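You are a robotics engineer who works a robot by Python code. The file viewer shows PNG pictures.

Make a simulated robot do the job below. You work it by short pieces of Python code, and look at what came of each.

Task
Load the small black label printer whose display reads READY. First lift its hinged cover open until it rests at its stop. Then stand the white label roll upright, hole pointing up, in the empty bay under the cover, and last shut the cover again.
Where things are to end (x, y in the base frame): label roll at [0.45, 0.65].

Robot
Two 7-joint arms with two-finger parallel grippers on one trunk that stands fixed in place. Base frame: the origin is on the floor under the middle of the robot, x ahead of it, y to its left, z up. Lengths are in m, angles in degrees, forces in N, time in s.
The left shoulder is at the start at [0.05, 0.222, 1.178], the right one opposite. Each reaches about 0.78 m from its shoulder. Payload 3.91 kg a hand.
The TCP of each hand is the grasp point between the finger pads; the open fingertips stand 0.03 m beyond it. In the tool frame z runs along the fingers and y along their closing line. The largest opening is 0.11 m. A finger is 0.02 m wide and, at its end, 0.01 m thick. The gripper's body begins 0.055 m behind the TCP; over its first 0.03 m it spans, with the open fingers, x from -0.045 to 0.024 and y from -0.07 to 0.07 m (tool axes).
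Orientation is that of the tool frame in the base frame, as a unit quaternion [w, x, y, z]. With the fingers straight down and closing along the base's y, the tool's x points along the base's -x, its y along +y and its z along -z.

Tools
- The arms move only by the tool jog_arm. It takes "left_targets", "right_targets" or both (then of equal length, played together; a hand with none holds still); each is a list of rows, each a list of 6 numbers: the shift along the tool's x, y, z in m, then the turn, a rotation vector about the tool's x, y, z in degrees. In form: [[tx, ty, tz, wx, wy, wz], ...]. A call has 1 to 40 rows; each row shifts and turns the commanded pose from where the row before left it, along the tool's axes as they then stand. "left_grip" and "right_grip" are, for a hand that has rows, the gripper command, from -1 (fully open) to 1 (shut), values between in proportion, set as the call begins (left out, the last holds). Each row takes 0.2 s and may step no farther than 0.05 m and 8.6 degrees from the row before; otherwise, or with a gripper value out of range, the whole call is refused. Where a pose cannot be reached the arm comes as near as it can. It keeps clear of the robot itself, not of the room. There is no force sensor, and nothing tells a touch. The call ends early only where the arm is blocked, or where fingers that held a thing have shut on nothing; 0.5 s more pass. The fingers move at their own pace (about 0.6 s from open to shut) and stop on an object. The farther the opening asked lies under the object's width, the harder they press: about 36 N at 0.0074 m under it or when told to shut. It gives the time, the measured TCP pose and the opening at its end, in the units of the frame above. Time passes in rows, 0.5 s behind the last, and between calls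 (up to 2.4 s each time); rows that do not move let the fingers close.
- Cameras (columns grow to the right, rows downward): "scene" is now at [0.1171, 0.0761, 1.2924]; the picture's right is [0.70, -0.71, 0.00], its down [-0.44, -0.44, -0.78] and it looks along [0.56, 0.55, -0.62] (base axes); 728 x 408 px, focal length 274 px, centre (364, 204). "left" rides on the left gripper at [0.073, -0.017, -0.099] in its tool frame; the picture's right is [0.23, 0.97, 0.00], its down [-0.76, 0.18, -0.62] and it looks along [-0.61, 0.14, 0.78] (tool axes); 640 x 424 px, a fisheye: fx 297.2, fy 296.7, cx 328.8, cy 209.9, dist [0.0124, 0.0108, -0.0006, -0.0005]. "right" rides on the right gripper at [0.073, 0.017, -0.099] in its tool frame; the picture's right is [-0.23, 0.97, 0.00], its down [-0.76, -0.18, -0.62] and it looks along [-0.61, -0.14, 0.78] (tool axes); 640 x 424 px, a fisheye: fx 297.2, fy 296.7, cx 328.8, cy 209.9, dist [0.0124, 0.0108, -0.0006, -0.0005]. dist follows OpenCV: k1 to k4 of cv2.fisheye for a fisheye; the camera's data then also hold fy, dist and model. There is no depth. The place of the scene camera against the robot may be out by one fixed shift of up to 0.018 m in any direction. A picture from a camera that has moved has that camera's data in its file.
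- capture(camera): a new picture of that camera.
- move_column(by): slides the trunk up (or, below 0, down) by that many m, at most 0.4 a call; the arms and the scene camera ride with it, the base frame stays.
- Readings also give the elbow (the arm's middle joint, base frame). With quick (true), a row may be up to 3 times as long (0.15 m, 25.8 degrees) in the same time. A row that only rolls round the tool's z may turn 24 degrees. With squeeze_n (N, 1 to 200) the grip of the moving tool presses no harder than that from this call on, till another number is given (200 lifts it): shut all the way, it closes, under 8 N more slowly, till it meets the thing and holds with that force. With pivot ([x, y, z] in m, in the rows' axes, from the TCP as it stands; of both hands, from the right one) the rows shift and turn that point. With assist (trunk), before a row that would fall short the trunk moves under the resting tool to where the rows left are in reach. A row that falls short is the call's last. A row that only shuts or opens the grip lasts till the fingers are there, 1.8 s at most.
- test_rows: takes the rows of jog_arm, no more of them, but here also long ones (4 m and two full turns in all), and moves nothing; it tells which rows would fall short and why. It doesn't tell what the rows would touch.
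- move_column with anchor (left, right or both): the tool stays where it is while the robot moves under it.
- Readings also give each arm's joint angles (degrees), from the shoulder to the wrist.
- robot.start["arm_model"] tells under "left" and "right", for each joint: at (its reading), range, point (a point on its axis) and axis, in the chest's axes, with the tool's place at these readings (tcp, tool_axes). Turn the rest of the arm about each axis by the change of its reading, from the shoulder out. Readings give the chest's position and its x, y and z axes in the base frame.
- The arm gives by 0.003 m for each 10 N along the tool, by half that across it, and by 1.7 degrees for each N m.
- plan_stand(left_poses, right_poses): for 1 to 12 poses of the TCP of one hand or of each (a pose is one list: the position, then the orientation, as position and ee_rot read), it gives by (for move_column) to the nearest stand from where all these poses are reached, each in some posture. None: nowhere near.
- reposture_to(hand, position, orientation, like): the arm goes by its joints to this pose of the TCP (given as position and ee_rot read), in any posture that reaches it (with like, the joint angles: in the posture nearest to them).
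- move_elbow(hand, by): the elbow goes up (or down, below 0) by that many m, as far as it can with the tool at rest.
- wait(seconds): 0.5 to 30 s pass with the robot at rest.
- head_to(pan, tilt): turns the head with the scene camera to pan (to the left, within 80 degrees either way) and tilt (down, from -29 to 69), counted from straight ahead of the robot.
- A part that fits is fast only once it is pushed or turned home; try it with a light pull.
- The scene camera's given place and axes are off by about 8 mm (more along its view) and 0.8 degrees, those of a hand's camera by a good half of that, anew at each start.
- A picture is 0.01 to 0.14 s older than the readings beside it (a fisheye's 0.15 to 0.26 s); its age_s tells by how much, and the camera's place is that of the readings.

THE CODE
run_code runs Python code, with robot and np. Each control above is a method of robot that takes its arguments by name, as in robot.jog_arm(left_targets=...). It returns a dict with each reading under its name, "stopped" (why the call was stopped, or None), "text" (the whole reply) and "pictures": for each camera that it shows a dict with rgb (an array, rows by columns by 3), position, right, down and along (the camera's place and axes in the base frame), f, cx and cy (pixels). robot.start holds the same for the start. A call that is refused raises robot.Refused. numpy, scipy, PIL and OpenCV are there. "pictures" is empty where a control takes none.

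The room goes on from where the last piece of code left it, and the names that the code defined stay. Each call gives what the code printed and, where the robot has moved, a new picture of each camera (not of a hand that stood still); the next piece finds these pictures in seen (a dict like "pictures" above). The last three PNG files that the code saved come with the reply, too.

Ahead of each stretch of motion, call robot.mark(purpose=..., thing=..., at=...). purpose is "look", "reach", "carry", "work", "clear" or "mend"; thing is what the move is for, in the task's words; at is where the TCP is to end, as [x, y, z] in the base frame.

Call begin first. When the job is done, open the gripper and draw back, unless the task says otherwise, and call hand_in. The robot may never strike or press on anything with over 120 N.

Request:
begin()

```text
The code runs in /workdir/runs/start0.
time: 0.0
left_position: [0.3015, 0.3169, 1.2424]
left_ee_rot: [0.0, 0.0, 1.0, 0.001]
left_width: 0.11
left_joint angles: [0.4, 123.9, 31.7, 109.7, -46.2, 103.2, -145.2]
left_elbow: [0.0663, 0.4632, 1.3554]
right_position: [0.3413, 0.0181, 1.223]
right_ee_rot: [0.0, 0.0, 1.0, 0.0]
right_width: 0.1101
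right_joint angles: [117.5, 9.9, -76.2, 89.6, -61.7, 106.9, -92.6]
right_elbow: [0.3121, -0.2555, 1.3188]
trunk travel left (down, up): [-0.42, 0.062]
chest position: [0.0003, -0.0007, 1.1785]
chest axes: [[1.0, 0.0, 0.0], [0.0, 1.0, 0.0], [0.0, 0.0, 1.0]]
head pan, tilt: [44.6, 38.5]
at 0 s; pictures: scene, right, left
```

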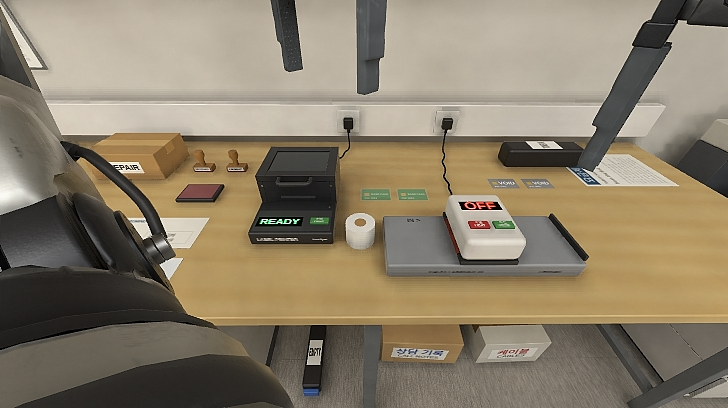

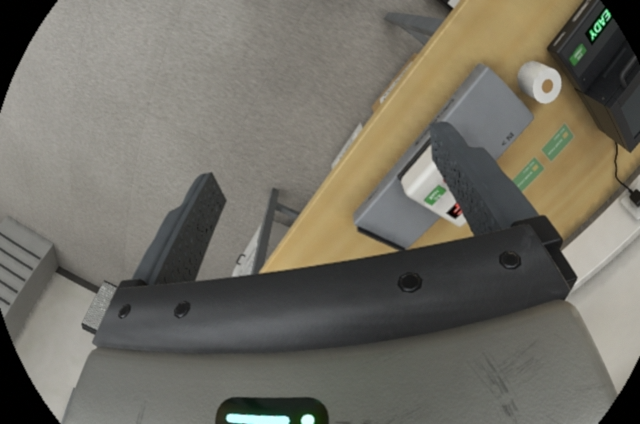

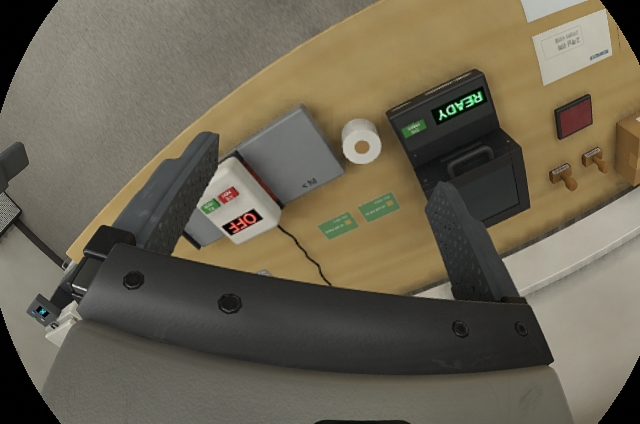

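```python
from PIL import Image
import cv2
s=robot.start
print(s.keys())
for k,p in s['pictures'].items():
    print(k,{a:b for a,b in p.items() if a!='rgb'})
print(s['arm_model'])
def crop(p,box,scale,name):
    im=Image.fromarray(p['rgb']).crop(box)
    im=im.resize((im.width*scale,im.height*scale),Image.BICUBIC)
    im.save(name)
P0=s['pictures']
crop(P0['scene'],(230,130,400,260),7,'a.png')
crop(P0['left'],(330,55,550,240),5,'b.png')
crop(P0['right'],(500,0,640,160),6,'c.png')
```

```text
dict_keys(['stopped', 'text', 'time', 'left_position', 'left_ee_rot', 'left_width', 'left_joint angles', 'left_elbow', 'right_position', 'right_ee_rot', 'right_width', 'right_joint angles', 'right_elbow', 'trunk travel left (down, up)', 'chest position', 'chest axes', 'head pan, tilt', 'pictures', 'arm_model'])
scene {'position': array([0.1171, 0.0761, 1.2924]), 'right': array([ 0.7024, -0.7118,  0.    ]), 'down': array([-0.4435, -0.4377, -0.7821]), 'along': array([ 0.5567,  0.5494, -0.6231]), 'f': 273.5, 'cx': 364.0, 'cy': 204.0, 'age_s': 0.042}
right {'position': array([0.2668, 0.0346, 1.3202]), 'right': array([0.228 , 0.9737, 0.0011]), 'down': array([ 0.7618, -0.1791,  0.6226]), 'along': array([ 0.6064, -0.1411, -0.7825]), 'f': 297.2, 'cx': 328.8, 'cy': 209.9, 'fy': 296.7, 'dist': array([ 0.0124,  0.0108, -0.0006, -0.0005]), 'model': 'fisheye', 'age_s': 0.198}
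left {'position': array([0.2286, 0.2997, 1.3425]), 'right': array([-2.281e-01,  9.736e-01,  3.000e-04]), 'down': array([0.7611, 0.178 , 0.6237]), 'along': array([ 0.6073,  0.1425, -0.7816]), 'f': 297.2, 'cx': 328.8, 'cy': 209.9, 'fy': 296.7, 'dist': array([ 0.0124,  0.0108, -0.0006, -0.0005]), 'model': 'fisheye', 'age_s': 0.182}
{'left': {'at': [0.44, 123.85, 31.67, 109.73, -46.21, 103.19, -145.16], 'range': [[-66.0, 170.0], [-23.0, 147.0], [-147.0, 147.0], [2.0, 144.0], [-164.0, 164.0], [-115.0, 115.0], [-172.0, 172.0]], 'point': [[0.05, 0.1578, 0.0], [0.05, 0.2222, 0.0], [0.0496, 0.2964, 0.0497], [0.0657, 0.4635, 0.1746], [0.145, 0.426, 0.2092], [0.3015, 0.3172, 0.2539], [0.3016, 0.3172, 0.1989]], 'axis': [[0.0, -1.0, 0.0], [1.0, 0.0, 0.0077], [0.0043, -0.8305, -0.557], [0.5305, 0.4741, -0.7028], [-0.7994, 0.5556, -0.2286], [0.5707, 0.8211, 0.0], [-0.0004, 0.0002, 1.0]], 'slides': [False, False, False, False, False, False, False], 'tcp': [0.3016, 0.3171, 0.0639], 'tool_axes': [[-1.0, -0.0006, -0.0004], [-0.0006, 1.0, -0.0002], [0.0004, -0.0002, -1.0]]}, 'right': {'at': [117.53, 9.87, -76.24, 89.64, -61.72, 106.86, -92.61], 'range': [[-66.0, 170.0], [-23.0, 147.0], [-147.0, 147.0], [2.0, 144.0], [-164.0, 164.0], [-115.0, 115.0], [-172.0, 172.0]], 'point': [[0.05, -0.1578, 0.0], [0.05, -0.2222, 0.0], [0.128, -0.2375, 0.0407], [0.3108, -0.2541, 0.1413], [0.3322, -0.1696, 0.1771], [0.3407, 0.0176, 0.2341], [0.3407, 0.0176, 0.1791]], 'axis': [[0.0, -1.0, 0.0], [0.4622, 0.0, -0.8868], [0.8736, -0.1715, 0.4553], [-0.4851, -0.2343, 0.8425], [0.0433, 0.9558, 0.2907], [-0.999, 0.0454, -0.0002], [0.0003, 0.0008, -1.0]], 'slides': [False, False, False, False, False, False, False], 'tcp': [0.3408, 0.0177, 0.0441], 'tool_axes': [[-1.0, -0.0001, -0.0003], [-0.0001, 1.0, 0.0008], [0.0003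, 0.0008, -1.0]]}}
at 0 s; pictures: a.png, b.png, c.png
```

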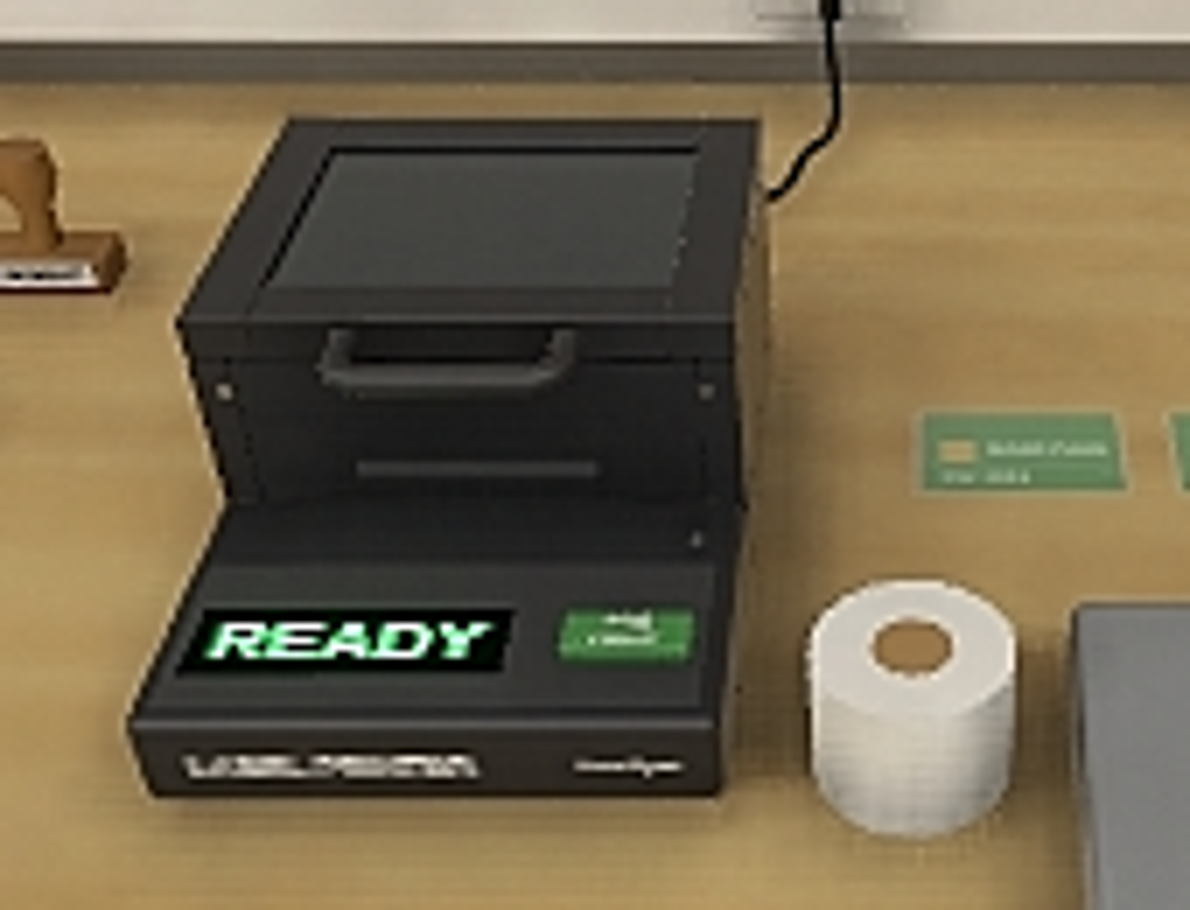

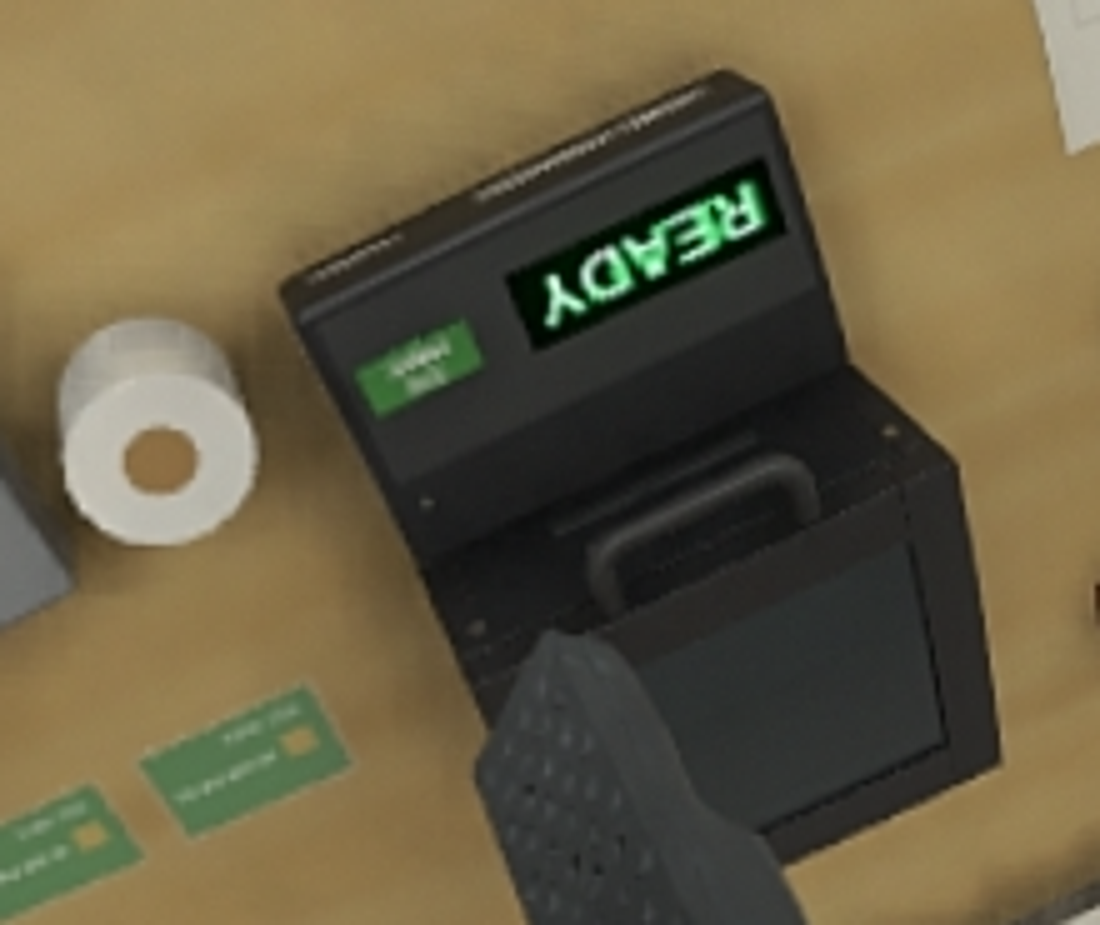

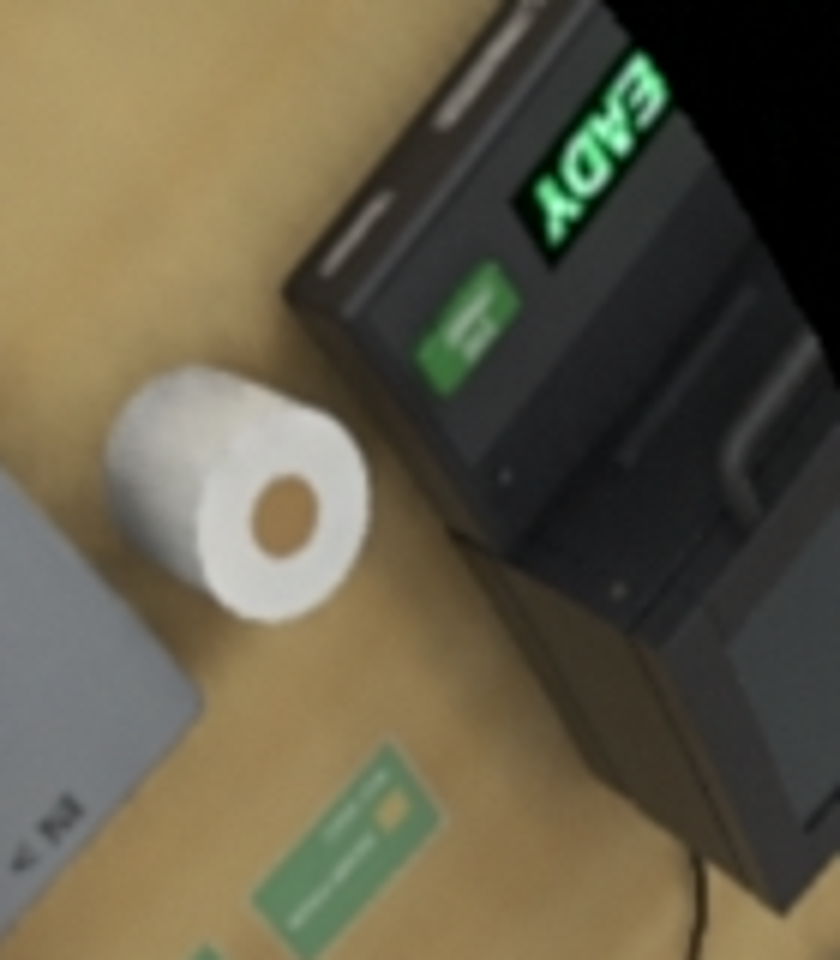

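```python
from scipy.spatial.transform import Rotation as Rot
from scipy.optimize import least_squares
np.set_printoptions(precision=4,suppress=True)
def camR(p): return np.array([p['right'],p['down'],p['along']]).T
def ray(p,u,v):
    if p.get('model')=='fisheye':
        K=np.array([[p['f'],0,p['cx']],[0,p['fy'],p['cy']],[0,0,1]])
        q=cv2.fisheye.undistortPoints(np.array([[[u,v]]],float),K,np.array(p['dist'],float))[0,0]
        d=np.array([q[0],q[1],1])
    else:
        d=np.array([(u-p['cx'])/p['f'],(v-p['cy'])/p['f'],1])
    d=camR(p)@d
    return np.array(p['position']),d/np.linalg.norm(d)
def proj(p,X):
    X=np.atleast_2d(X)
    c=(X-p['position'])@np.linalg.inv(camR(p)).T
    if p.get('model')=='fisheye':
        r=np.hypot(c[:,0],c[:,1]); th=np.arctan2(r,c[:,2]); k=p['dist']
        td=th*(1+k[0]*th**2+k[1]*th**4+k[2]*th**6+k[3]*th**8)
        return np.c_[p['cx']+p['f']*td*c[:,0]/r,p['cy']+p['fy']*td*c[:,1]/r]
    return np.c_[p['cx']+p['f']*c[:,0]/c[:,2],p['cy']+p['f']*c[:,1]/c[:,2]]
def tri(obs):
    A=np.zeros((3,3));b=np.zeros(3)
    for p,(u,v) in obs:
        o,d=ray(p,u,v);M=np.eye(3)-np.outer(d,d);A+=M;b+=M@o
    X=np.linalg.solve(A,b)
    return X,[np.round(proj(p,X)[0]-uv,1) for p,uv in obs]
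def onz(p,u,v,z):
    o,d=ray(p,u,v);return o+d*(z-o[2])/d[2]
a=lambda x,y:(P0['scene'],(230+x/7-.5,130+y/7-.5))
b=lambda x,y:(P0['left'],(330+x/5-.5,55+y/5-.5))
c=lambda x,y:(P0['right'],(500+x/6-.5,0+y/6-.5))
pts={'rolltop':[a(912,647),b(160,460),c(285,516)],
'btn':[a(627,634),b(420,368),c(469,329)],
'lidFL':[a(180,320),b(958,465)],
'lidBL':[a(291,119),b(1001,763)],
'lidBR':[a(762,119),c(785,912)],
'lidFR':[a(735,320),c(655,652)],
'screwR':[a(706,390),b(477,627),c(618,590)],
'screwL':[a(225,390),b(890,431)],
'screwdeck':[a(697,540),b(427,502),c(505,476)],
'baseFR':[a(720,795),b(280,287),c(283,292)],
'baseFL':[a(155,796),b(725,68)],
'card1_FL':[a(921,491),b(308,684),c(390,742)],
'card1_BL':[a(918,412),b(353,765),c(444,818)],
'card1_FR':[a(1127,490),b(140,762),c(250,900)],
'handleL':[a(338,335),b(808,520)],
'handleR':[a(566,335),b(612,612),c(752,520)],
'handleM':[a(447,377),b(695,497)],
}
for k,o in pts.items(): print(k,*tri(o))
```

```text
rolltop [0.4418 0.4087 0.8617] [array([0.5, 2.5]), array([-0.6, -2.6]), array([4.1, 3.9])]
btn [0.3864 0.4923 0.8502] [array([0.2, 2.4]), array([-0.7, -2.8]), array([4. , 4.1])]
lidFL [0.3385 0.6762 0.923 ] [array([ 0., -0.]), array([ 0., -0.])]
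lidBL [0.4493 0.7859 0.9234] [array([ 0.6, -0.1]), array([ 0.6, -0.4])]
lidBR [0.5526 0.6001 0.9458] [array([1.1, 2. ]), array([2.6, 0.9])]
lidFR [0.4536 0.4995 0.9423] [array([1.7, 2.7]), array([3.8, 0.9])]
screwR [0.4613 0.5344 0.8943] [array([0.3, 2.2]), array([-0.6, -3. ]), array([3.8, 4.2])]
screwL [0.3418 0.6603 0.8989] [array([ 0.3, -0. ]), array([ 0.3, -0.2])]
screwdeck [0.4368 0.5154 0.8501] [array([0.2, 2. ]), array([-0.5, -3. ]), array([3.5, 4.1])]
baseFR [0.3832 0.4441 0.8092] [array([0.2, 2.4]), array([-0.7, -2.6]), array([3.9, 3.9])]
baseFL [0.25   0.5813 0.8155] [array([ 0.1, -0. ]), array([ 0.1, -0.1])]
card1_FL [0.5548 0.5176 0.8066] [array([0.6, 1.8]), array([-0.2, -2.7]), array([3.2, 3.5])]
card1_BL [0.5892 0.5525 0.8109] [array([0.9, 1.9]), array([-0.1, -2.9]), array([3.5, 3.6])]
card1_FR [0.6141 0.4569 0.8076] [array([0.6, 1.8]), array([-0.2, -2.4]), array([3. , 3.2])]
handleL [0.3759 0.6287 0.9215] [array([ 1. , -0.2]), array([ 1. , -0.9])]
handleR [0.4289 0.5688 0.9182] [array([0.5, 1.9]), array([-0.2, -3.5]), array([3.5, 4.2])]
handleM [0.3834 0.5777 0.9235] [array([-0.5,  0.1]), array([-0.5,  0.4])]
at 0 s; pictures: none, as the robot has not moved
```

```python
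crop(P0['scene'],(350,170,610,290),6,'a.png')
crop(P0['left'],(170,90,410,260),6,'b.png')
crop(P0['right'],(340,50,590,260),5,'c.png')
```

```text
at 0 s; pictures: a.png, b.png, c.png
```

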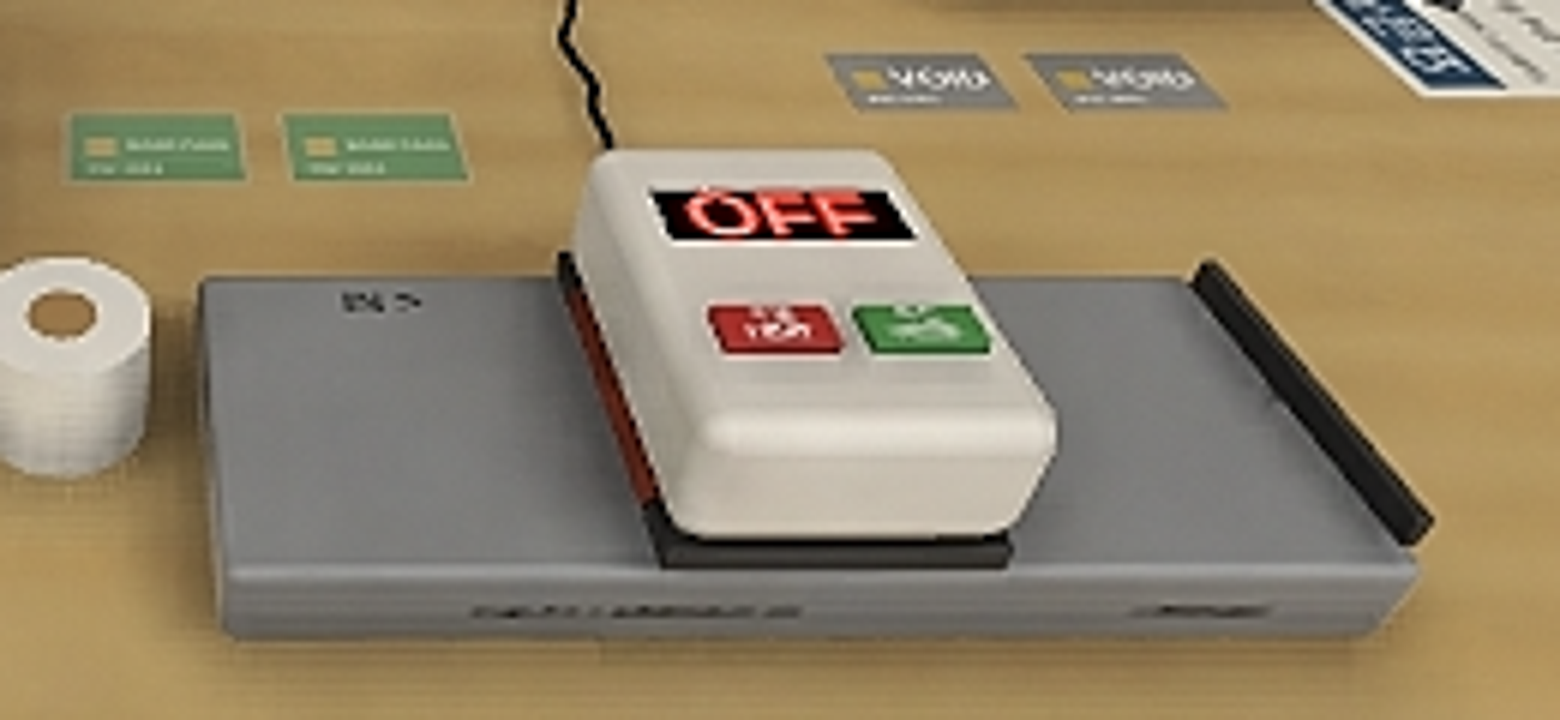

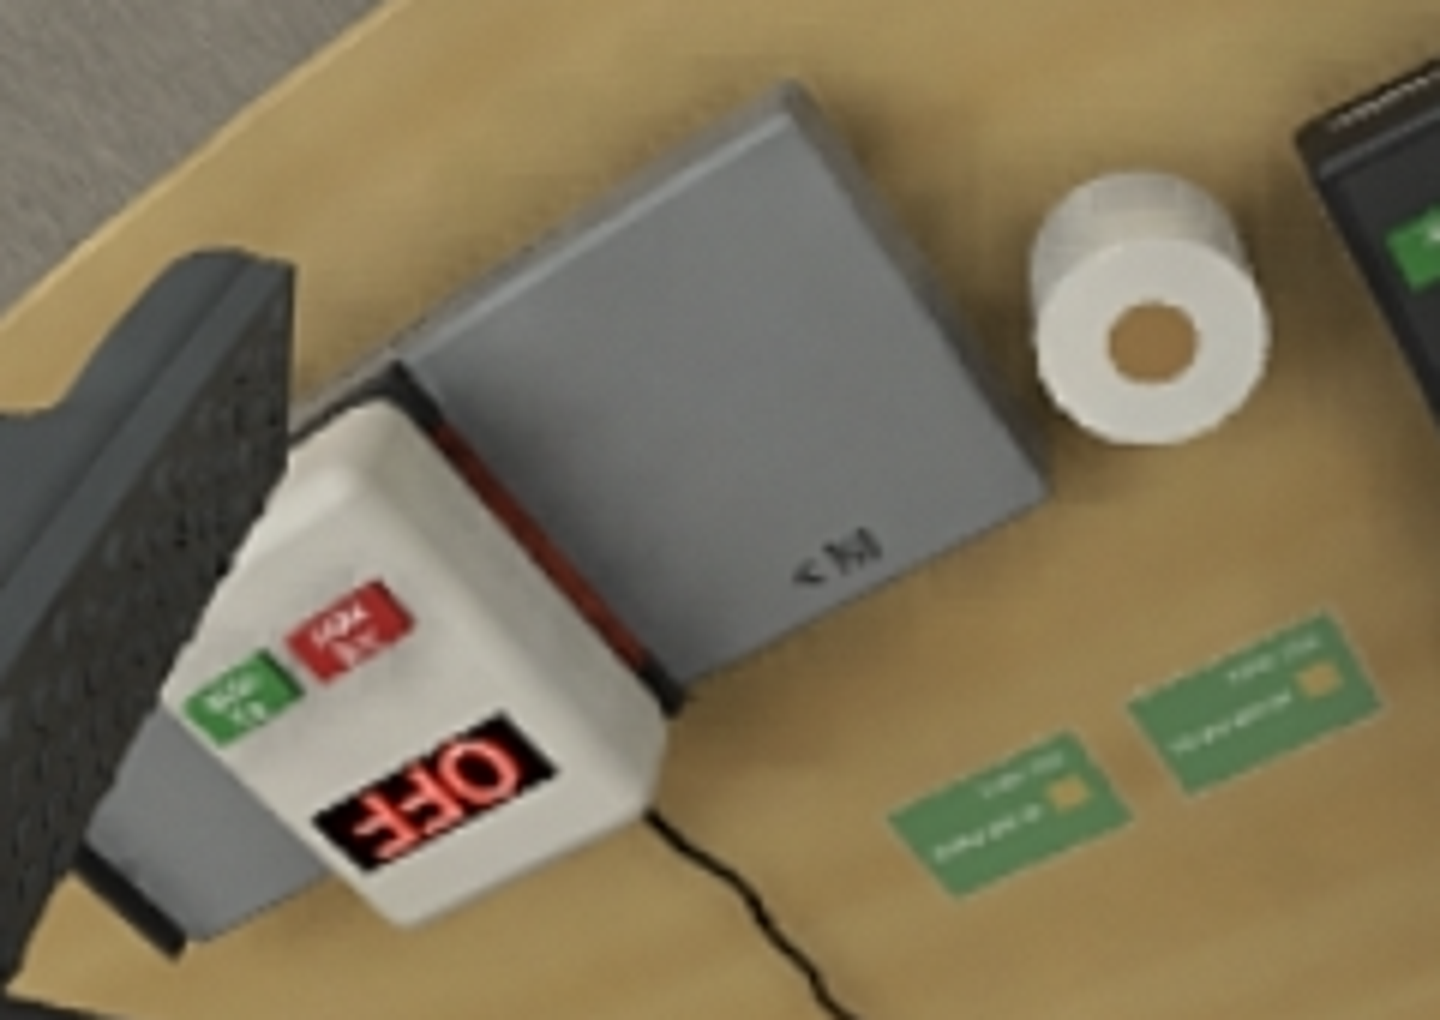

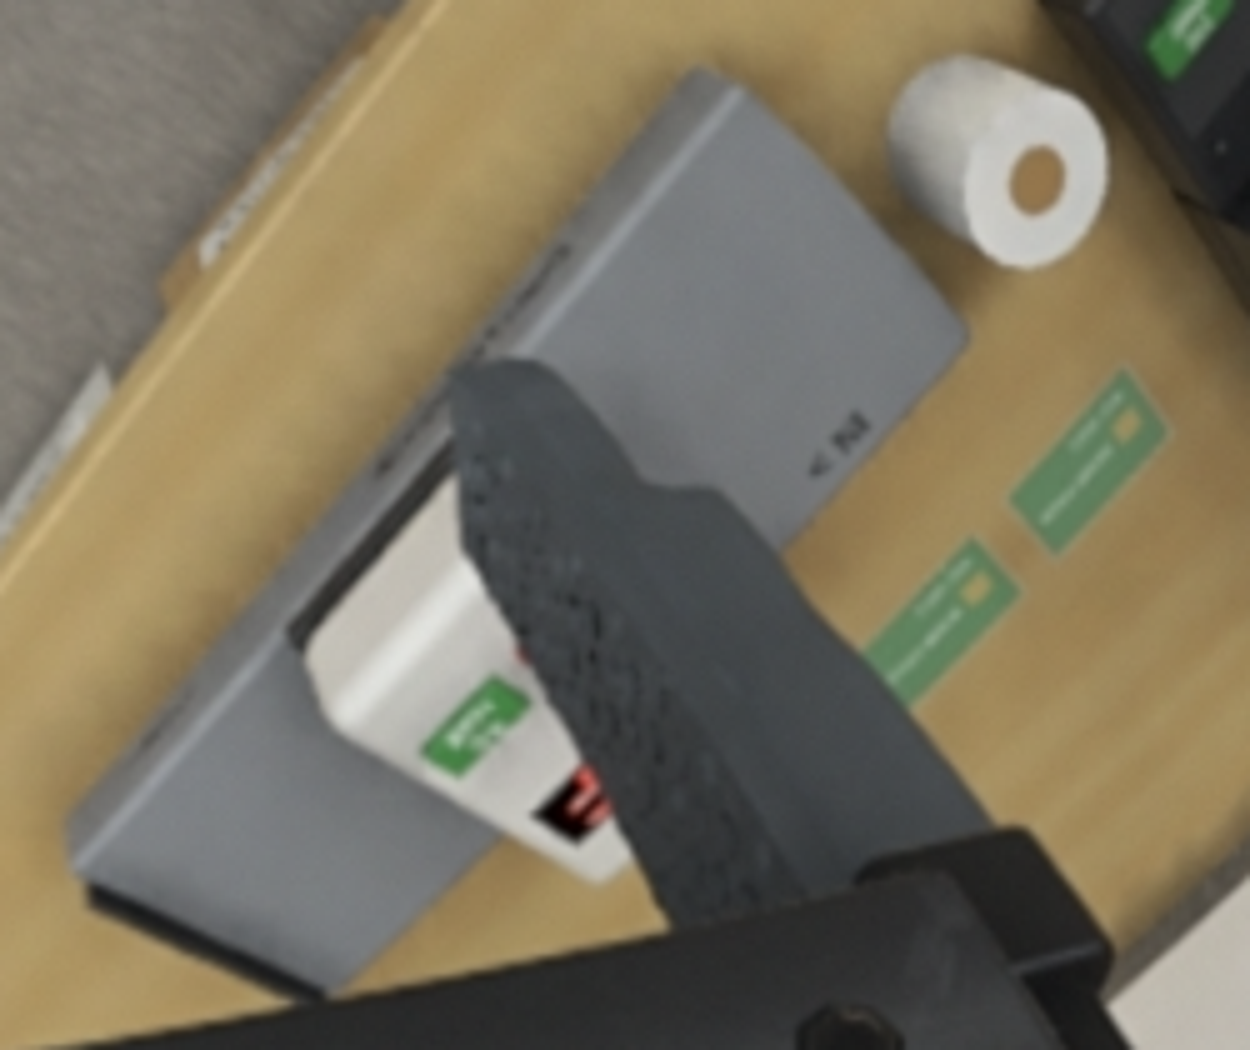

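```python
for k in P0: P0[k]['cam']=k
def mk(p,x0,y0,sc): return lambda x,y:(p,(x0+x/sc-.5,y0+y/sc-.5))
a2=mk(P0['scene'],350,170,6);b2=mk(P0['left'],170,90,6);c2=mk(P0['right'],340,50,5)
pts.update({
'card1_FL':[a2(67,183),b2(1330,608),c2(1125,367)],
'card1_BL':[a2(67,112),b2(1387,708),c2(1172,432)],
'card1_FR':[a2(249,183),b2(1125,705),c2(1007,500)],
'card1_BR':[a2(237,112),b2(1188,798),c2(1056,558)],
'card2_FL':[a2(290,183),b2(1071,729),c2(974,535)],
'card2_BL':[a2(279,112),b2(1136,818),c2(1022,592)],
'card2_FR':[a2(472,183),b2(886,819)],
'card2_BR':[a2(450,112),b2(955,902)],
'card1_chip':[a2(101,147),b2(1320,680),c2(1127,427)],
'card2_chip':[a2(320,147),b2(1069,794),c2(976,589)],
'off_FR':[a2(918,240),b2(311,821),c2(531,816)],
'off_BR':[a2(892,191),b2(366,874),c2(579,846)],
'off_FL':[a2(669,240),b2(503,710)],
'off_BL':[a2(649,190),b2(560,771)],
'gbtn':[a2(922,326),b2(238,699),c2(476,727)],
'rbtn':[a2(775,326),b2(347,634)],
'IN':[a2(364,301),b2(853,550),c2(851,433)],
})
pts.pop('lidFR');pts.pop('handleM')
def corr(p,off):
    o=off[p['cam']];R=camR(p)
    U,_,Vt=np.linalg.svd(R);R=U@Vt
    R2=R@Rot.from_rotvec(o[3:]).as_matrix()
    q=dict(p);q['position']=np.array(p['position'])+R@o[:3];q['right'],q['down'],q['along']=R2.T
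    return q
cams=['scene','left','right']
def BA(pts,extra=None,sig=0.4):
    names=list(pts);X0=np.array([tri(pts[k])[0] for k in names])
    pri=np.r_[[.006,.006,.009],[np.radians(.55)]*3,[.003,.003,.004],[np.radians(.3)]*3,[.003,.003,.004],[np.radians(.3)]*3]
    def f(x):
        off={c:x[6*i:6*i+6] for i,c in enumerate(cams)}
        X=dict(zip(names,x[18:].reshape(-1,3)));cache={};r=[x[:18]/pri]
        for k in names:
            for p,uv in pts[k]:
                if id(p) not in cache: cache[id(p)]=corr(p,off)
                r.append((proj(cache[id(p)],X[k])[0]-uv)/sig)
        for grp in ('card','off_','lid'):
            z=np.array([X[k][2] for k in names if k.startswith(grp)]);r.append((z-z.mean())/(0.0005 if grp!='lid' else 0.001))
        if extra: r.append(extra(X))
        return np.concatenate(r)
    sol=least_squares(f,np.r_[np.zeros(18),X0.ravel()],loss='soft_l1',f_scale=2,x_scale=0.01)
    x=sol.x;cov=np.linalg.inv(sol.jac.T@sol.jac)
    off={c:x[6*i:6*i+6] for i,c in enumerate(cams)}
    X=dict(zip(names,x[18:].reshape(-1,3)));sd=dict(zip(names,np.sqrt(np.diag(cov))[18:].reshape(-1,3)))
    print('cost',sol.cost)
    for c in cams: print(c,off[c][:3],np.degrees(off[c][3:]))
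    for k in names: print(k,X[k],sd[k],[np.round(proj(corr(p,off),X[k])[0]-uv,1).tolist() for p,uv in pts[k]])
    return off,X
off,X=BA(pts)
print(np.linalg.norm(X['card1_FL']-X['card1_FR']),np.linalg.norm(X['card1_FL']-X['card1_BL']))
```

```text
cost 25.58283451550779
scene [-0.0005  0.0039 -0.0072] [-0.2715  0.2283  0.1244]
left [-0.0002 -0.003   0.0011] [ 0.2391 -0.0126 -0.3169]
right [ 0.002   0.0037 -0.001 ] [-0.0579  0.0831  0.4745]
rolltop [0.4433 0.4094 0.8576] [0.0054 0.0055 0.0096] [[-0.1, 0.2], [-0.1, 0.0], [0.2, 0.1]]
btn [0.387  0.493  0.8472] [0.0047 0.0071 0.0101] [[-0.1, 0.1], [-0.1, 0.1], [0.1, 0.0]]
lidFL [0.3338 0.6711 0.9209] [0.0043 0.0113 0.0096] [[-0.5, -0.2], [-0.4, 0.1]]
lidBL [0.4442 0.7796 0.921 ] [0.0064 0.0141 0.0097] [[-0.1, -0.1], [-0.1, -0.0]]
lidBR [0.5807 0.6373 0.9215] [0.0087 0.0111 0.0097] [[-0.5, 0.1], [-0.3, 0.2]]
screwR [0.4633 0.5362 0.8901] [0.006  0.008  0.0095] [[-0.1, 0.4], [-0.1, 0.1], [0.2, 0.0]]
screwL [0.3381 0.6577 0.8942] [0.0044 0.0109 0.01  ] [[-0.1, 0.0], [-0.1, 0.1]]
screwdeck [0.438  0.5165 0.8467] [0.0056 0.0077 0.0103] [[-0.1, -0.1], [-0.0, -0.1], [-0.1, 0.1]]
baseFR [0.3837 0.4445 0.8058] [0.0047 0.0063 0.0108] [[-0.1, -0.1], [-0.0, -0.1], [-0.1, 0.1]]
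baseFL [0.246  0.5794 0.8092] [0.0037 0.0089 0.0111] [[-0.1, 0.0], [-0.0, 0.0]]
card1_FL [0.5566 0.5189 0.8014] [0.0079 0.0081 0.0116] [[0.2, -0.2], [0.0, 0.1], [-0.0, -0.3]]
card1_BL [0.5957 0.5584 0.8015] [0.0087 0.0089 0.0116] [[0.1, 0.5], [0.2, 0.1], [-0.0, 0.1]]
card1_FR [0.6184 0.457  0.8014] [0.009  0.007  0.0116] [[-0.3, -0.4], [-0.1, -0.0], [-0.3, -0.1]]
handleL [0.3734 0.6268 0.9161] [0.0048 0.0102 0.0095] [[0.7, -0.1], [0.4, -0.3]]
handleR [0.4303 0.5701 0.9153] [0.0055 0.0087 0.0091] [[0.3, -0.1], [0.2, -0.1], [-0.0, -0.1]]
card1_BR [0.6572 0.4961 0.8015] [0.0099 0.0078 0.0116] [[0.1, 0.5], [0.2, -0.1], [0.0, 0.3]]
card2_FL [0.6341 0.4407 0.8014] [0.0094 0.0067 0.0116] [[0.6, -0.4], [0.2, -0.1], [-0.1, -0.3]]
card2_BL [0.6729 0.479  0.8014] [0.0102 0.0074 0.0116] [[0.6, 0.6], [0.2, 0.1], [0.4, -0.1]]
card2_FR [0.6962 0.3797 0.8013] [0.0106 0.0057 0.0116] [[-0.1, -0.7], [-0.3, -0.2]]
card2_BR [0.7355 0.4187 0.8014] [0.0114 0.0064 0.0116] [[0.1, 0.1], [0.1, 0.0]]
card1_chip [0.5889 0.527  0.8014] [0.0085 0.0083 0.0116] [[0.2, -0.1], [0.0, -0.0], [0.0, -0.1]]
card2_chip [0.6661 0.4484 0.8014] [0.01   0.0068 0.0116] [[0.3, -0.1], [0.0, -0.2], [0.2, 0.0]]
off_FR [0.6492 0.175  0.9112] [0.009  0.003  0.0088] [[-0.2, -0.2], [-0.3, -0.1], [-0.1, 0.1]]
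off_BR [0.6696 0.1947 0.9113] [0.0094 0.0031 0.0088] [[-0.8, -0.2], [-0.2, 0.1], [-0.4, 0.1]]
off_FL [0.5853 0.2385 0.9113] [0.0079 0.0033 0.0088] [[0.1, 0.1], [0.2, -0.0]]
off_BL [0.6061 0.2585 0.9113] [0.0082 0.0035 0.0088] [[0.0, 0.2], [0.1, 0.1]]
gbtn [0.5973 0.1525 0.9165] [0.008  0.0029 0.0087] [[0.2, 0.2], [0.0, 0.0], [0.3, -0.0]]
rbtn [0.563  0.1884 0.9166] [0.0075 0.0029 0.0087] [[0.0, -0.0], [0.0, -0.0]]
IN [0.5472 0.3387 0.8427] [0.0072 0.0046 0.0101] [[-0.1, 0.1], [-0.1, 0.1], [0.0, -0.0]]
0.08744237243946466 0.05551148542123514
at 0 s; pictures: none, as the robot has not moved
```

```python
from scipy.spatial.transform import Slerp
st=robot.start
def q2R(q): return Rot.from_quat([q[1],q[2],q[3],q[0]]).as_matrix()
def R2q(R):
    q=Rot.from_matrix(R).as_quat();return [q[3],q[0],q[1],q[2]]
def frame(deg):
    t=np.radians(deg);return np.array([np.cos(t),np.sin(t),0]),np.array([-np.sin(t),np.cos(t),0])
U,V=frame(45);Z=np.array([0,0,1.])
def Rhandle(pitch,sgn=1):
    z=np.cos(np.radians(pitch))*U-np.sin(np.radians(pitch))*Z;x=sgn*V
    return np.array([x,np.cross(z,x),z]).T
def Rroll(pitch,sgn=1,yaw=45):
    u,v=frame(yaw)
    z=np.cos(np.radians(pitch))*u-np.sin(np.radians(pitch))*Z;y=sgn*v
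    return np.array([np.cross(y,z),y,z]).T
def rows_from(p0,R0,poses):
    rows=[]
    for p,R in poses:
        rows.append(np.r_[R0.T@(p-p0),np.degrees(Rot.from_matrix(R0.T@R).as_rotvec())].tolist());p0,R0=p,R
    return rows
def line(p0,R0,p1,R1,ds=0.03,da=7,n=None):
    rv=Rot.from_matrix(R0.T@R1).as_rotvec()
    n=n or max(1,int(np.ceil(max(np.linalg.norm(p1-p0)/ds,np.degrees(np.linalg.norm(rv))/da))))
    return [(p0+(p1-p0)*t,R0@Rot.from_rotvec(rv*t).as_matrix()) for t in np.arange(1,n+1)/n]
AM=st['arm_model']['left']
def FK(q,chest=np.array(st['chest position'])):
    R=np.eye(3);t=np.zeros(3);P=[]
    for i in range(7):
        ax=np.array(AM['axis'][i]);ax/=np.linalg.norm(ax);pt=np.array(AM['point'][i])
        P.append(R@pt+t+chest)
        Ri=Rot.from_rotvec(ax*np.radians(q[i]-AM['at'][i])).as_matrix()
        t=t+R@(pt-Ri@pt);R=R@Ri
    return R@np.array(AM['tcp'])+t+chest,R@np.array(AM['tool_axes']).T,P
rng=np.array(AM['range'])
def IK(p,R,q0,chest=np.array(st['chest position']),w=0.002):
    def f(q):
        pp,RR,_=FK(q,chest)
        return np.r_[(pp-p)*100,np.degrees(Rot.from_matrix(RR.T@R).as_rotvec())*.3,(q-q0)*w]
    s=least_squares(f,np.clip(q0,rng[:,0]+1.01,rng[:,1]-1.01),bounds=(rng[:,0]+1,rng[:,1]-1))
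    return s.x,np.linalg.norm(s.fun[:6])
p0=np.array(st['left_position']);R0=q2R(st['left_ee_rot'])
bar=np.array([.380,.574,.921]);hinge=bar+0.18*U
for sgn in (1,-1):
    R1=Rhandle(30,sgn);pre=bar-0.10*R1[:,2];g=bar-0.018*R1[:,2]
    poses=line(p0,R0,pre,R1,0.05,8.5)+line(pre,R1,g,R1,0.045)
    for t in np.arange(10,111,10):
        R=Rhandle(30+t/110*10,sgn)
        poses.append((hinge+0.18*(-np.cos(np.radians(t))*U+np.sin(np.radians(t))*Z)-0.018*R[:,2],R))
    print(len(poses),robot.test_rows(left_targets=rows_from(p0,R0,poses))['text'])
    q=np.array(st['left_joint angles'])
    for p,R in poses:
        q,e=IK(p,R,q);print(np.round(q),round(e,2),FK(q)[2][3])
```

```text
22 left hand would fall short: row 9, 11, 18, 19, 20, 21, 22 (row 9: joint 5 at its end (1 is at the shoulder); short by 0.028 m and 6.0 degrees; another posture of the arm reaches the last pose; with assist the robot looks for a place from which the rows are in reach)
[   2.  119.   29.  116.  -56.  102. -149.] 0.0 [0.0621 0.476  1.3336]
[   4.  114.   25.  123.  -67.  102. -152.] 0.0 [0.0587 0.4898 1.3086]
[   8.  107.   19.  129.  -80.  104. -155.] 0.0 [0.0565 0.5043 1.2731]
[  22.  103.   -1.  134.  -93.  102. -160.] 0.0 [0.0436 0.5117 1.2471]
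[  30.  111.  -21.  139. -104.   87. -162.] 0.0 [0.0153 0.5016 1.2749]
[  31.  115.  -34.  142. -119.   76. -161.] 0.0 [0.0047 0.4952 1.2879]
[  28.  116.  -46.  143. -138.   69. -156.] 0.0 [0.0058 0.4945 1.2901]
[  25.  115.  -57.  141. -159.   66. -150.] 0.0 [0.0135 0.4989 1.2818]
[  72.  110.  -98.  135. -163.   64. -171.] 2.02 [-0.0288  0.5081  1.2019]
[  72.  105.  -99.  126. -163.   60. -171.] 2.15 [-0.0052  0.5142  1.1932]
[  73.  100. -102.  116. -163.   55. -171.] 2.21 [0.0192 0.5181 1.1832]
[  65.  102.  -91.  119. -163.   56. -171.] 1.05 [0.0104 0.5165 1.1968]
[  55.  104.  -80.  120. -162.   55. -171.] 0.0 [0.007  0.5146 1.2129]
[  33.  108.  -56.  118. -154.   51. -171.] 0.0 [0.0172 0.5092 1.2498]
[  17.  114.  -41.  114. -146.   45. -171.] 0.0 [0.0326 0.499  1.2864]
[   5.  120.  -32.  108. -138.   38. -171.] 0.0 [0.0547 0.4835 1.321 ]
[  -6.  128.  -28.  101. -130.   29. -171.] 0.0 [0.086  0.462  1.3512]
[ -18.  137.  -29.   92. -119.   17. -171.] 0.0 [0.1307 0.4321 1.3739]
[ -31.  146.  -34.   83. -105.    3. -171.] 0.3 [0.1866 0.3973 1.3771]
[ -39.  146.  -35.   70. -163.   -8. -108.] 0.23 [0.2136 0.3975 1.3555]
[ -48.  145.  -34.   56. -162.  -16. -105.] 0.0 [0.2366 0.4033 1.3241]
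[ -60.  141.  -31.   38. -161.  -26. -101.] 0.0 [0.2533 0.4168 1.2764]
30 left hand would fall short: row 16, 17, 18, 19 (row 16: joint 5 at its end (1 is at the shoulder); short by 0.004 m and 2.0 degrees; another posture of the arm reaches the last pose; with assist the robot looks for a place from which the rows are in reach)
[   5.  118.   28.  114.  -51.  101. -138.] 0.0 [0.0553 0.4788 1.3292]
[  10.  112.   24.  117.  -56.  100. -130.] 0.0 [0.0477 0.4942 1.2992]
[  16.  104.   21.  121.  -63.  101. -122.] 0.0 [0.047  0.509  1.2579]
[  19.   91.   23.  125.  -73.  108. -113.] 0.0 [0.064  0.519  1.1952]
[  13.   80.   33.  128.  -81.  114. -107.] 0.0 [0.0756 0.5165 1.1424]
[   2.   74.   44.  131.  -88.  114. -104.] 0.0 [0.0673 0.5113 1.1101]
[  -2.   67.   48.  134.  -96.  114. -102.] 0.0 [0.0597 0.5019 1.0773]
[  -5.   61.   51.  137. -104.  113. -100.] 0.0 [0.0514 0.4887 1.046 ]
[  -8.   54.   53.  139. -112.  111.  -99.] 0.0 [0.0403 0.4728 1.0182]
[ -11.   48.   53.  141. -120.  108.  -97.] 0.0 [0.0274 0.4546 0.9938]
[ -13.   42.   53.  142. -128.  104.  -96.] 0.0 [0.0143 0.4342 0.9725]
[ -15.   37.   52.  143. -136.   99.  -93.] 0.03 [0.0022 0.4127 0.9547]
[ -16.   31.   50.  143. -144.   93.  -90.] 0.01 [-0.0073  0.3892  0.9386]
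[ -17.   26.   48.  142. -152.   88.  -87.] 0.0 [-0.0126  0.3644  0.9244]
[ -16.   20.   46.  141. -160.   83.  -83.] 0.0 [-0.0135  0.3391  0.9119]
[ -37.   37.   42.  138. -163.   71.  -50.] 0.42 [-0.0758  0.4125  0.9873]
[ -39.   39.   42.  135. -163.   69.  -42.] 1.71 [-0.0781  0.4186  0.9951]
[ -35.   42.   38.  126. -163.   64.  -42.] 1.86 [-0.0585  0.4309  0.9961]
[ -30.   46.   33.  116. -163.   58.  -42.] 1.93 [-0.0365  0.4417  0.997 ]
[ -50.   65.   40.  119. -163.   60.  -17.] 0.87 [-0.0275  0.4965  1.093 ]
[ -49.   66.   43.  120. -161.   63.  -19.] 0.0 [-0.0229  0.4988  1.0965]
[ -48.   68.   48.  118. -154.   65.  -24.] 0.0 [-0.0125  0.5035  1.1044]
[ -46.   72.   51.  114. -148.   66.  -28.] 0.0 [0.0022 0.509  1.1155]
[ -45.   76.   53.  108. -142.   66.  -32.] 0.0 [0.0198 0.5143 1.1306]
[ -44.   81.   53.  101. -137.   65.  -35.] 0.0 [0.0391 0.5181 1.1495]
[ -44.   87.   52.   92. -132.   62.  -37.] 0.0 [0.0603 0.5195 1.1713]
[ -46.   94.   51.   82. -126.   57.  -40.] 0.0 [0.0845 0.5174 1.1943]
[ -50.  101.   51.   70. -118.   51.  -44.] 0.0 [0.1132 0.5108 1.2144]
[ -58.  108.   52.   56. -107.   46.  -52.] 0.0 [0.1483 0.4991 1.2262]
[-65. 118.  48.  38. -87.  40. -64.] 0.0 [0.1946 0.4772 1.2309]
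at 0 s; pictures: scene
```

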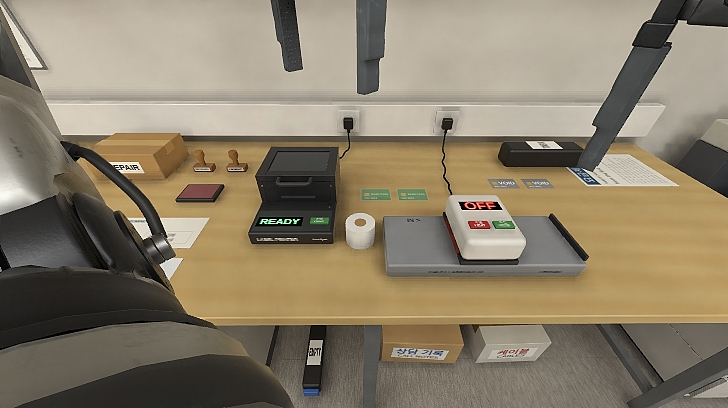

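```python
for sgn,pa,pb in ((-1,40,40),(-1,45,40),(-1,50,40),(1,50,40)):
    R1=Rhandle(pa,sgn);pre=bar-0.10*R1[:,2];g=bar-0.018*R1[:,2]
    poses=line(p0,R0,pre,R1,0.05,8.5)+line(pre,R1,g,R1,0.045)
    for t in np.arange(10,111,10):
        R=Rhandle(pa+t/110*(pb-pa),sgn)
        poses.append((hinge+0.18*(-np.cos(np.radians(t))*U+np.sin(np.radians(t))*Z)-0.018*R[:,2],R))
    r=robot.test_rows(left_targets=rows_from(p0,R0,poses))
    print(sgn,pa,len(poses),r['text'])
print({k:v for k,v in r.items() if k!='pictures'})
for sgn in (1,-1):
  for pitch in (90,82,75,70):
    R=Rroll(pitch,sgn)
    print(sgn,pitch,robot.plan_stand(left_poses=[[.44,.407,.865]+R2q(R),[.45,.65,1.0]+R2q(R),[.45,.65,.88]+R2q(R)])['text'])
```

```text
-1 40 30 every row is in reach
-1 45 30 every row is in reach
-1 50 30 every row is in reach
1 50 20 left hand would fall short: row 5, 6, 7, 11, 12, 13, 14, 15, 16, 17, 18, 19 (row 5: joint 7 at its end (1 is at the shoulder); short by 0.048 m and 9.0 degrees; another posture of the arm reaches the last pose; with assist the robot looks for a place from which the rows are in reach)
{'stopped': None, 'text': 'left hand would fall short: row 5, 6, 7, 11, 12, 13, 14, 15, 16, 17, 18, 19 (row 5: joint 7 at its end (1 is at the shoulder); short by 0.048 m and 9.0 degrees; another posture of the arm reaches the last pose; with assist the robot looks for a place from which the rows are in reach)', 'left hand would fall short': 'row 5, 6, 7, 11, 12, 13, 14, 15, 16, 17, 18, 19 (row 5: joint 7 at its end (1 is at the shoulder); short by 0.048 m and 9.0 degrees; another posture of the arm reaches the last pose; with assist the robot looks for a place from which the rows are in reach)'}
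1 90 by: None
1 82 by: None
1 75 by: 0.0
1 70 by: 0.0
-1 90 by: None
-1 82 by: None
-1 75 by: 0.0
-1 70 by: 0.0
at 0 s; pictures: scene
```

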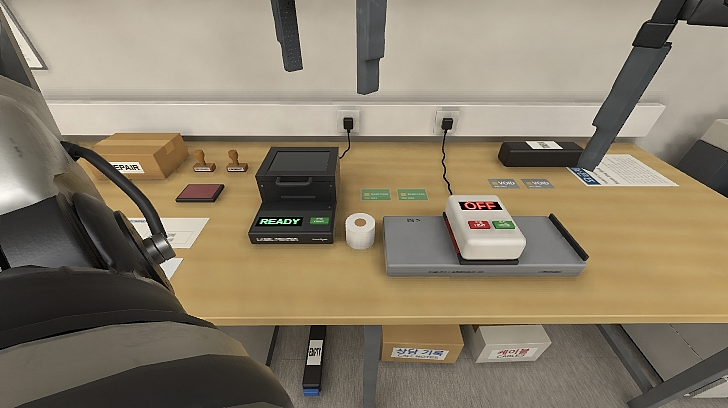

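```python
cur=dict(st)
cmd=[p0.copy(),R0.copy()]
def gripv(w): return float(np.clip(1-2*w/0.11,-1,1))
def go(poses,**kw):
    global cur
    r=robot.jog_arm(left_targets=rows_from(cmd[0],cmd[1],poses),**kw)
    cur=r
    print(r['text'])
    pm,Rm=np.array(r['left_position']),q2R(r['left_ee_rot'])
    if r['stopped'] is None: cmd[0],cmd[1]=poses[-1]
    else: cmd[0],cmd[1]=pm,Rm
    print('err',pm-poses[-1][0],np.degrees(Rot.from_matrix(poses[-1][1].T@Rm).as_rotvec()))
    return r
R1=Rhandle(40,-1);pre=bar-0.09*R1[:,2]
robot.mark(purpose='reach',thing='hinged cover of the label printer',at=pre.tolist())
r=go(line(p0,R0,pre,R1,0.04,8.3),left_grip=gripv(0.028))
```

```text
time: 3.9
left_position: [0.3319, 0.524, 0.9781]
left_ee_rot: [-0.39, 0.838, -0.344, 0.164]
left_width: 0.0279
left_joint angles: [-24.3, 39.0, 38.7, 131.2, -160.9, 82.8, -48.8]
left_elbow: [-0.0269, 0.4199, 0.9699]
right_position: [0.3412, 0.0181, 1.223]
right_ee_rot: [0.0, 0.0, 1.0, 0.0]
right_width: 0.1101
right_joint angles: [117.5, 9.9, -76.3, 89.7, -61.8, 106.8, -92.6]
right_elbow: [0.313, -0.2526, 1.3199]
left joints allow a turn about the tool's z of: [150.0, -230.0]
trunk travel left (down, up): [-0.42, 0.062]
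chest position: [0.0003, -0.0008, 1.1789]
chest axes: [[1.0, 0.0, 0.0], [0.0, 1.0, 0.0001], [0.0, -0.0001, 1.0]]
head pan, tilt: [44.6, 38.5]
err [ 0.0007 -0.0012 -0.0008] [ 0.0692  0.0966 -0.4085]
at 4 s; pictures: scene, left
```

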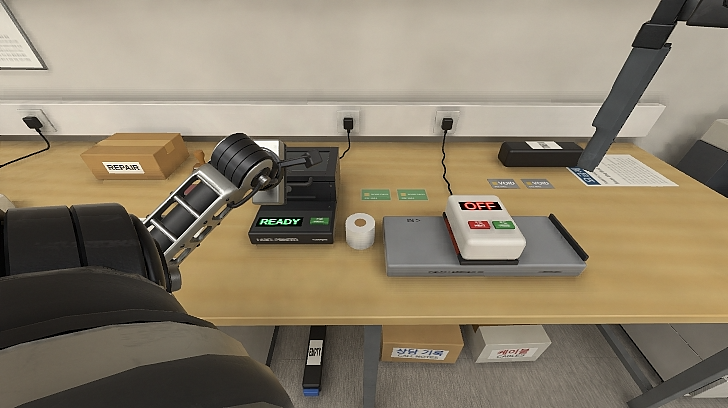

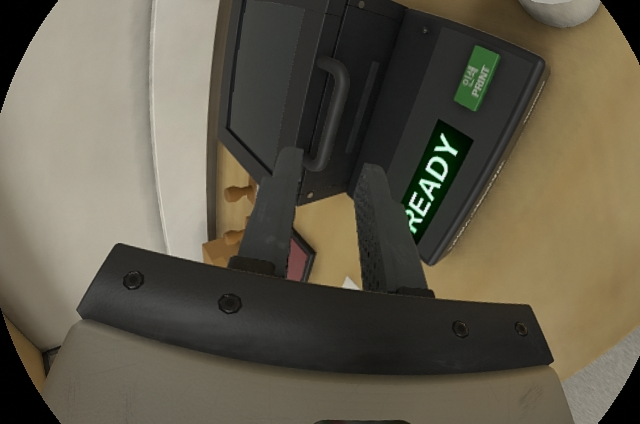

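```python
P1=dict(seen)
for k in P1: P1[k]['cam']=k
def cropg(p,box,scale,name,g=0.6):
    im=Image.fromarray((255*(p['rgb']/255.)**g).astype(np.uint8)).crop(box)
    im.resize((im.width*scale,im.height*scale),Image.BICUBIC).save(name)
cropg(P1['left'],(200,0,440,220),5,'a.png')
cropg(P1['left'],(390,0,620,280),4,'b.png')
cropg(P0['left'],(400,120,540,230),9,'c.png')
```

```text
at 4 s; pictures: a.png, b.png, c.png
```

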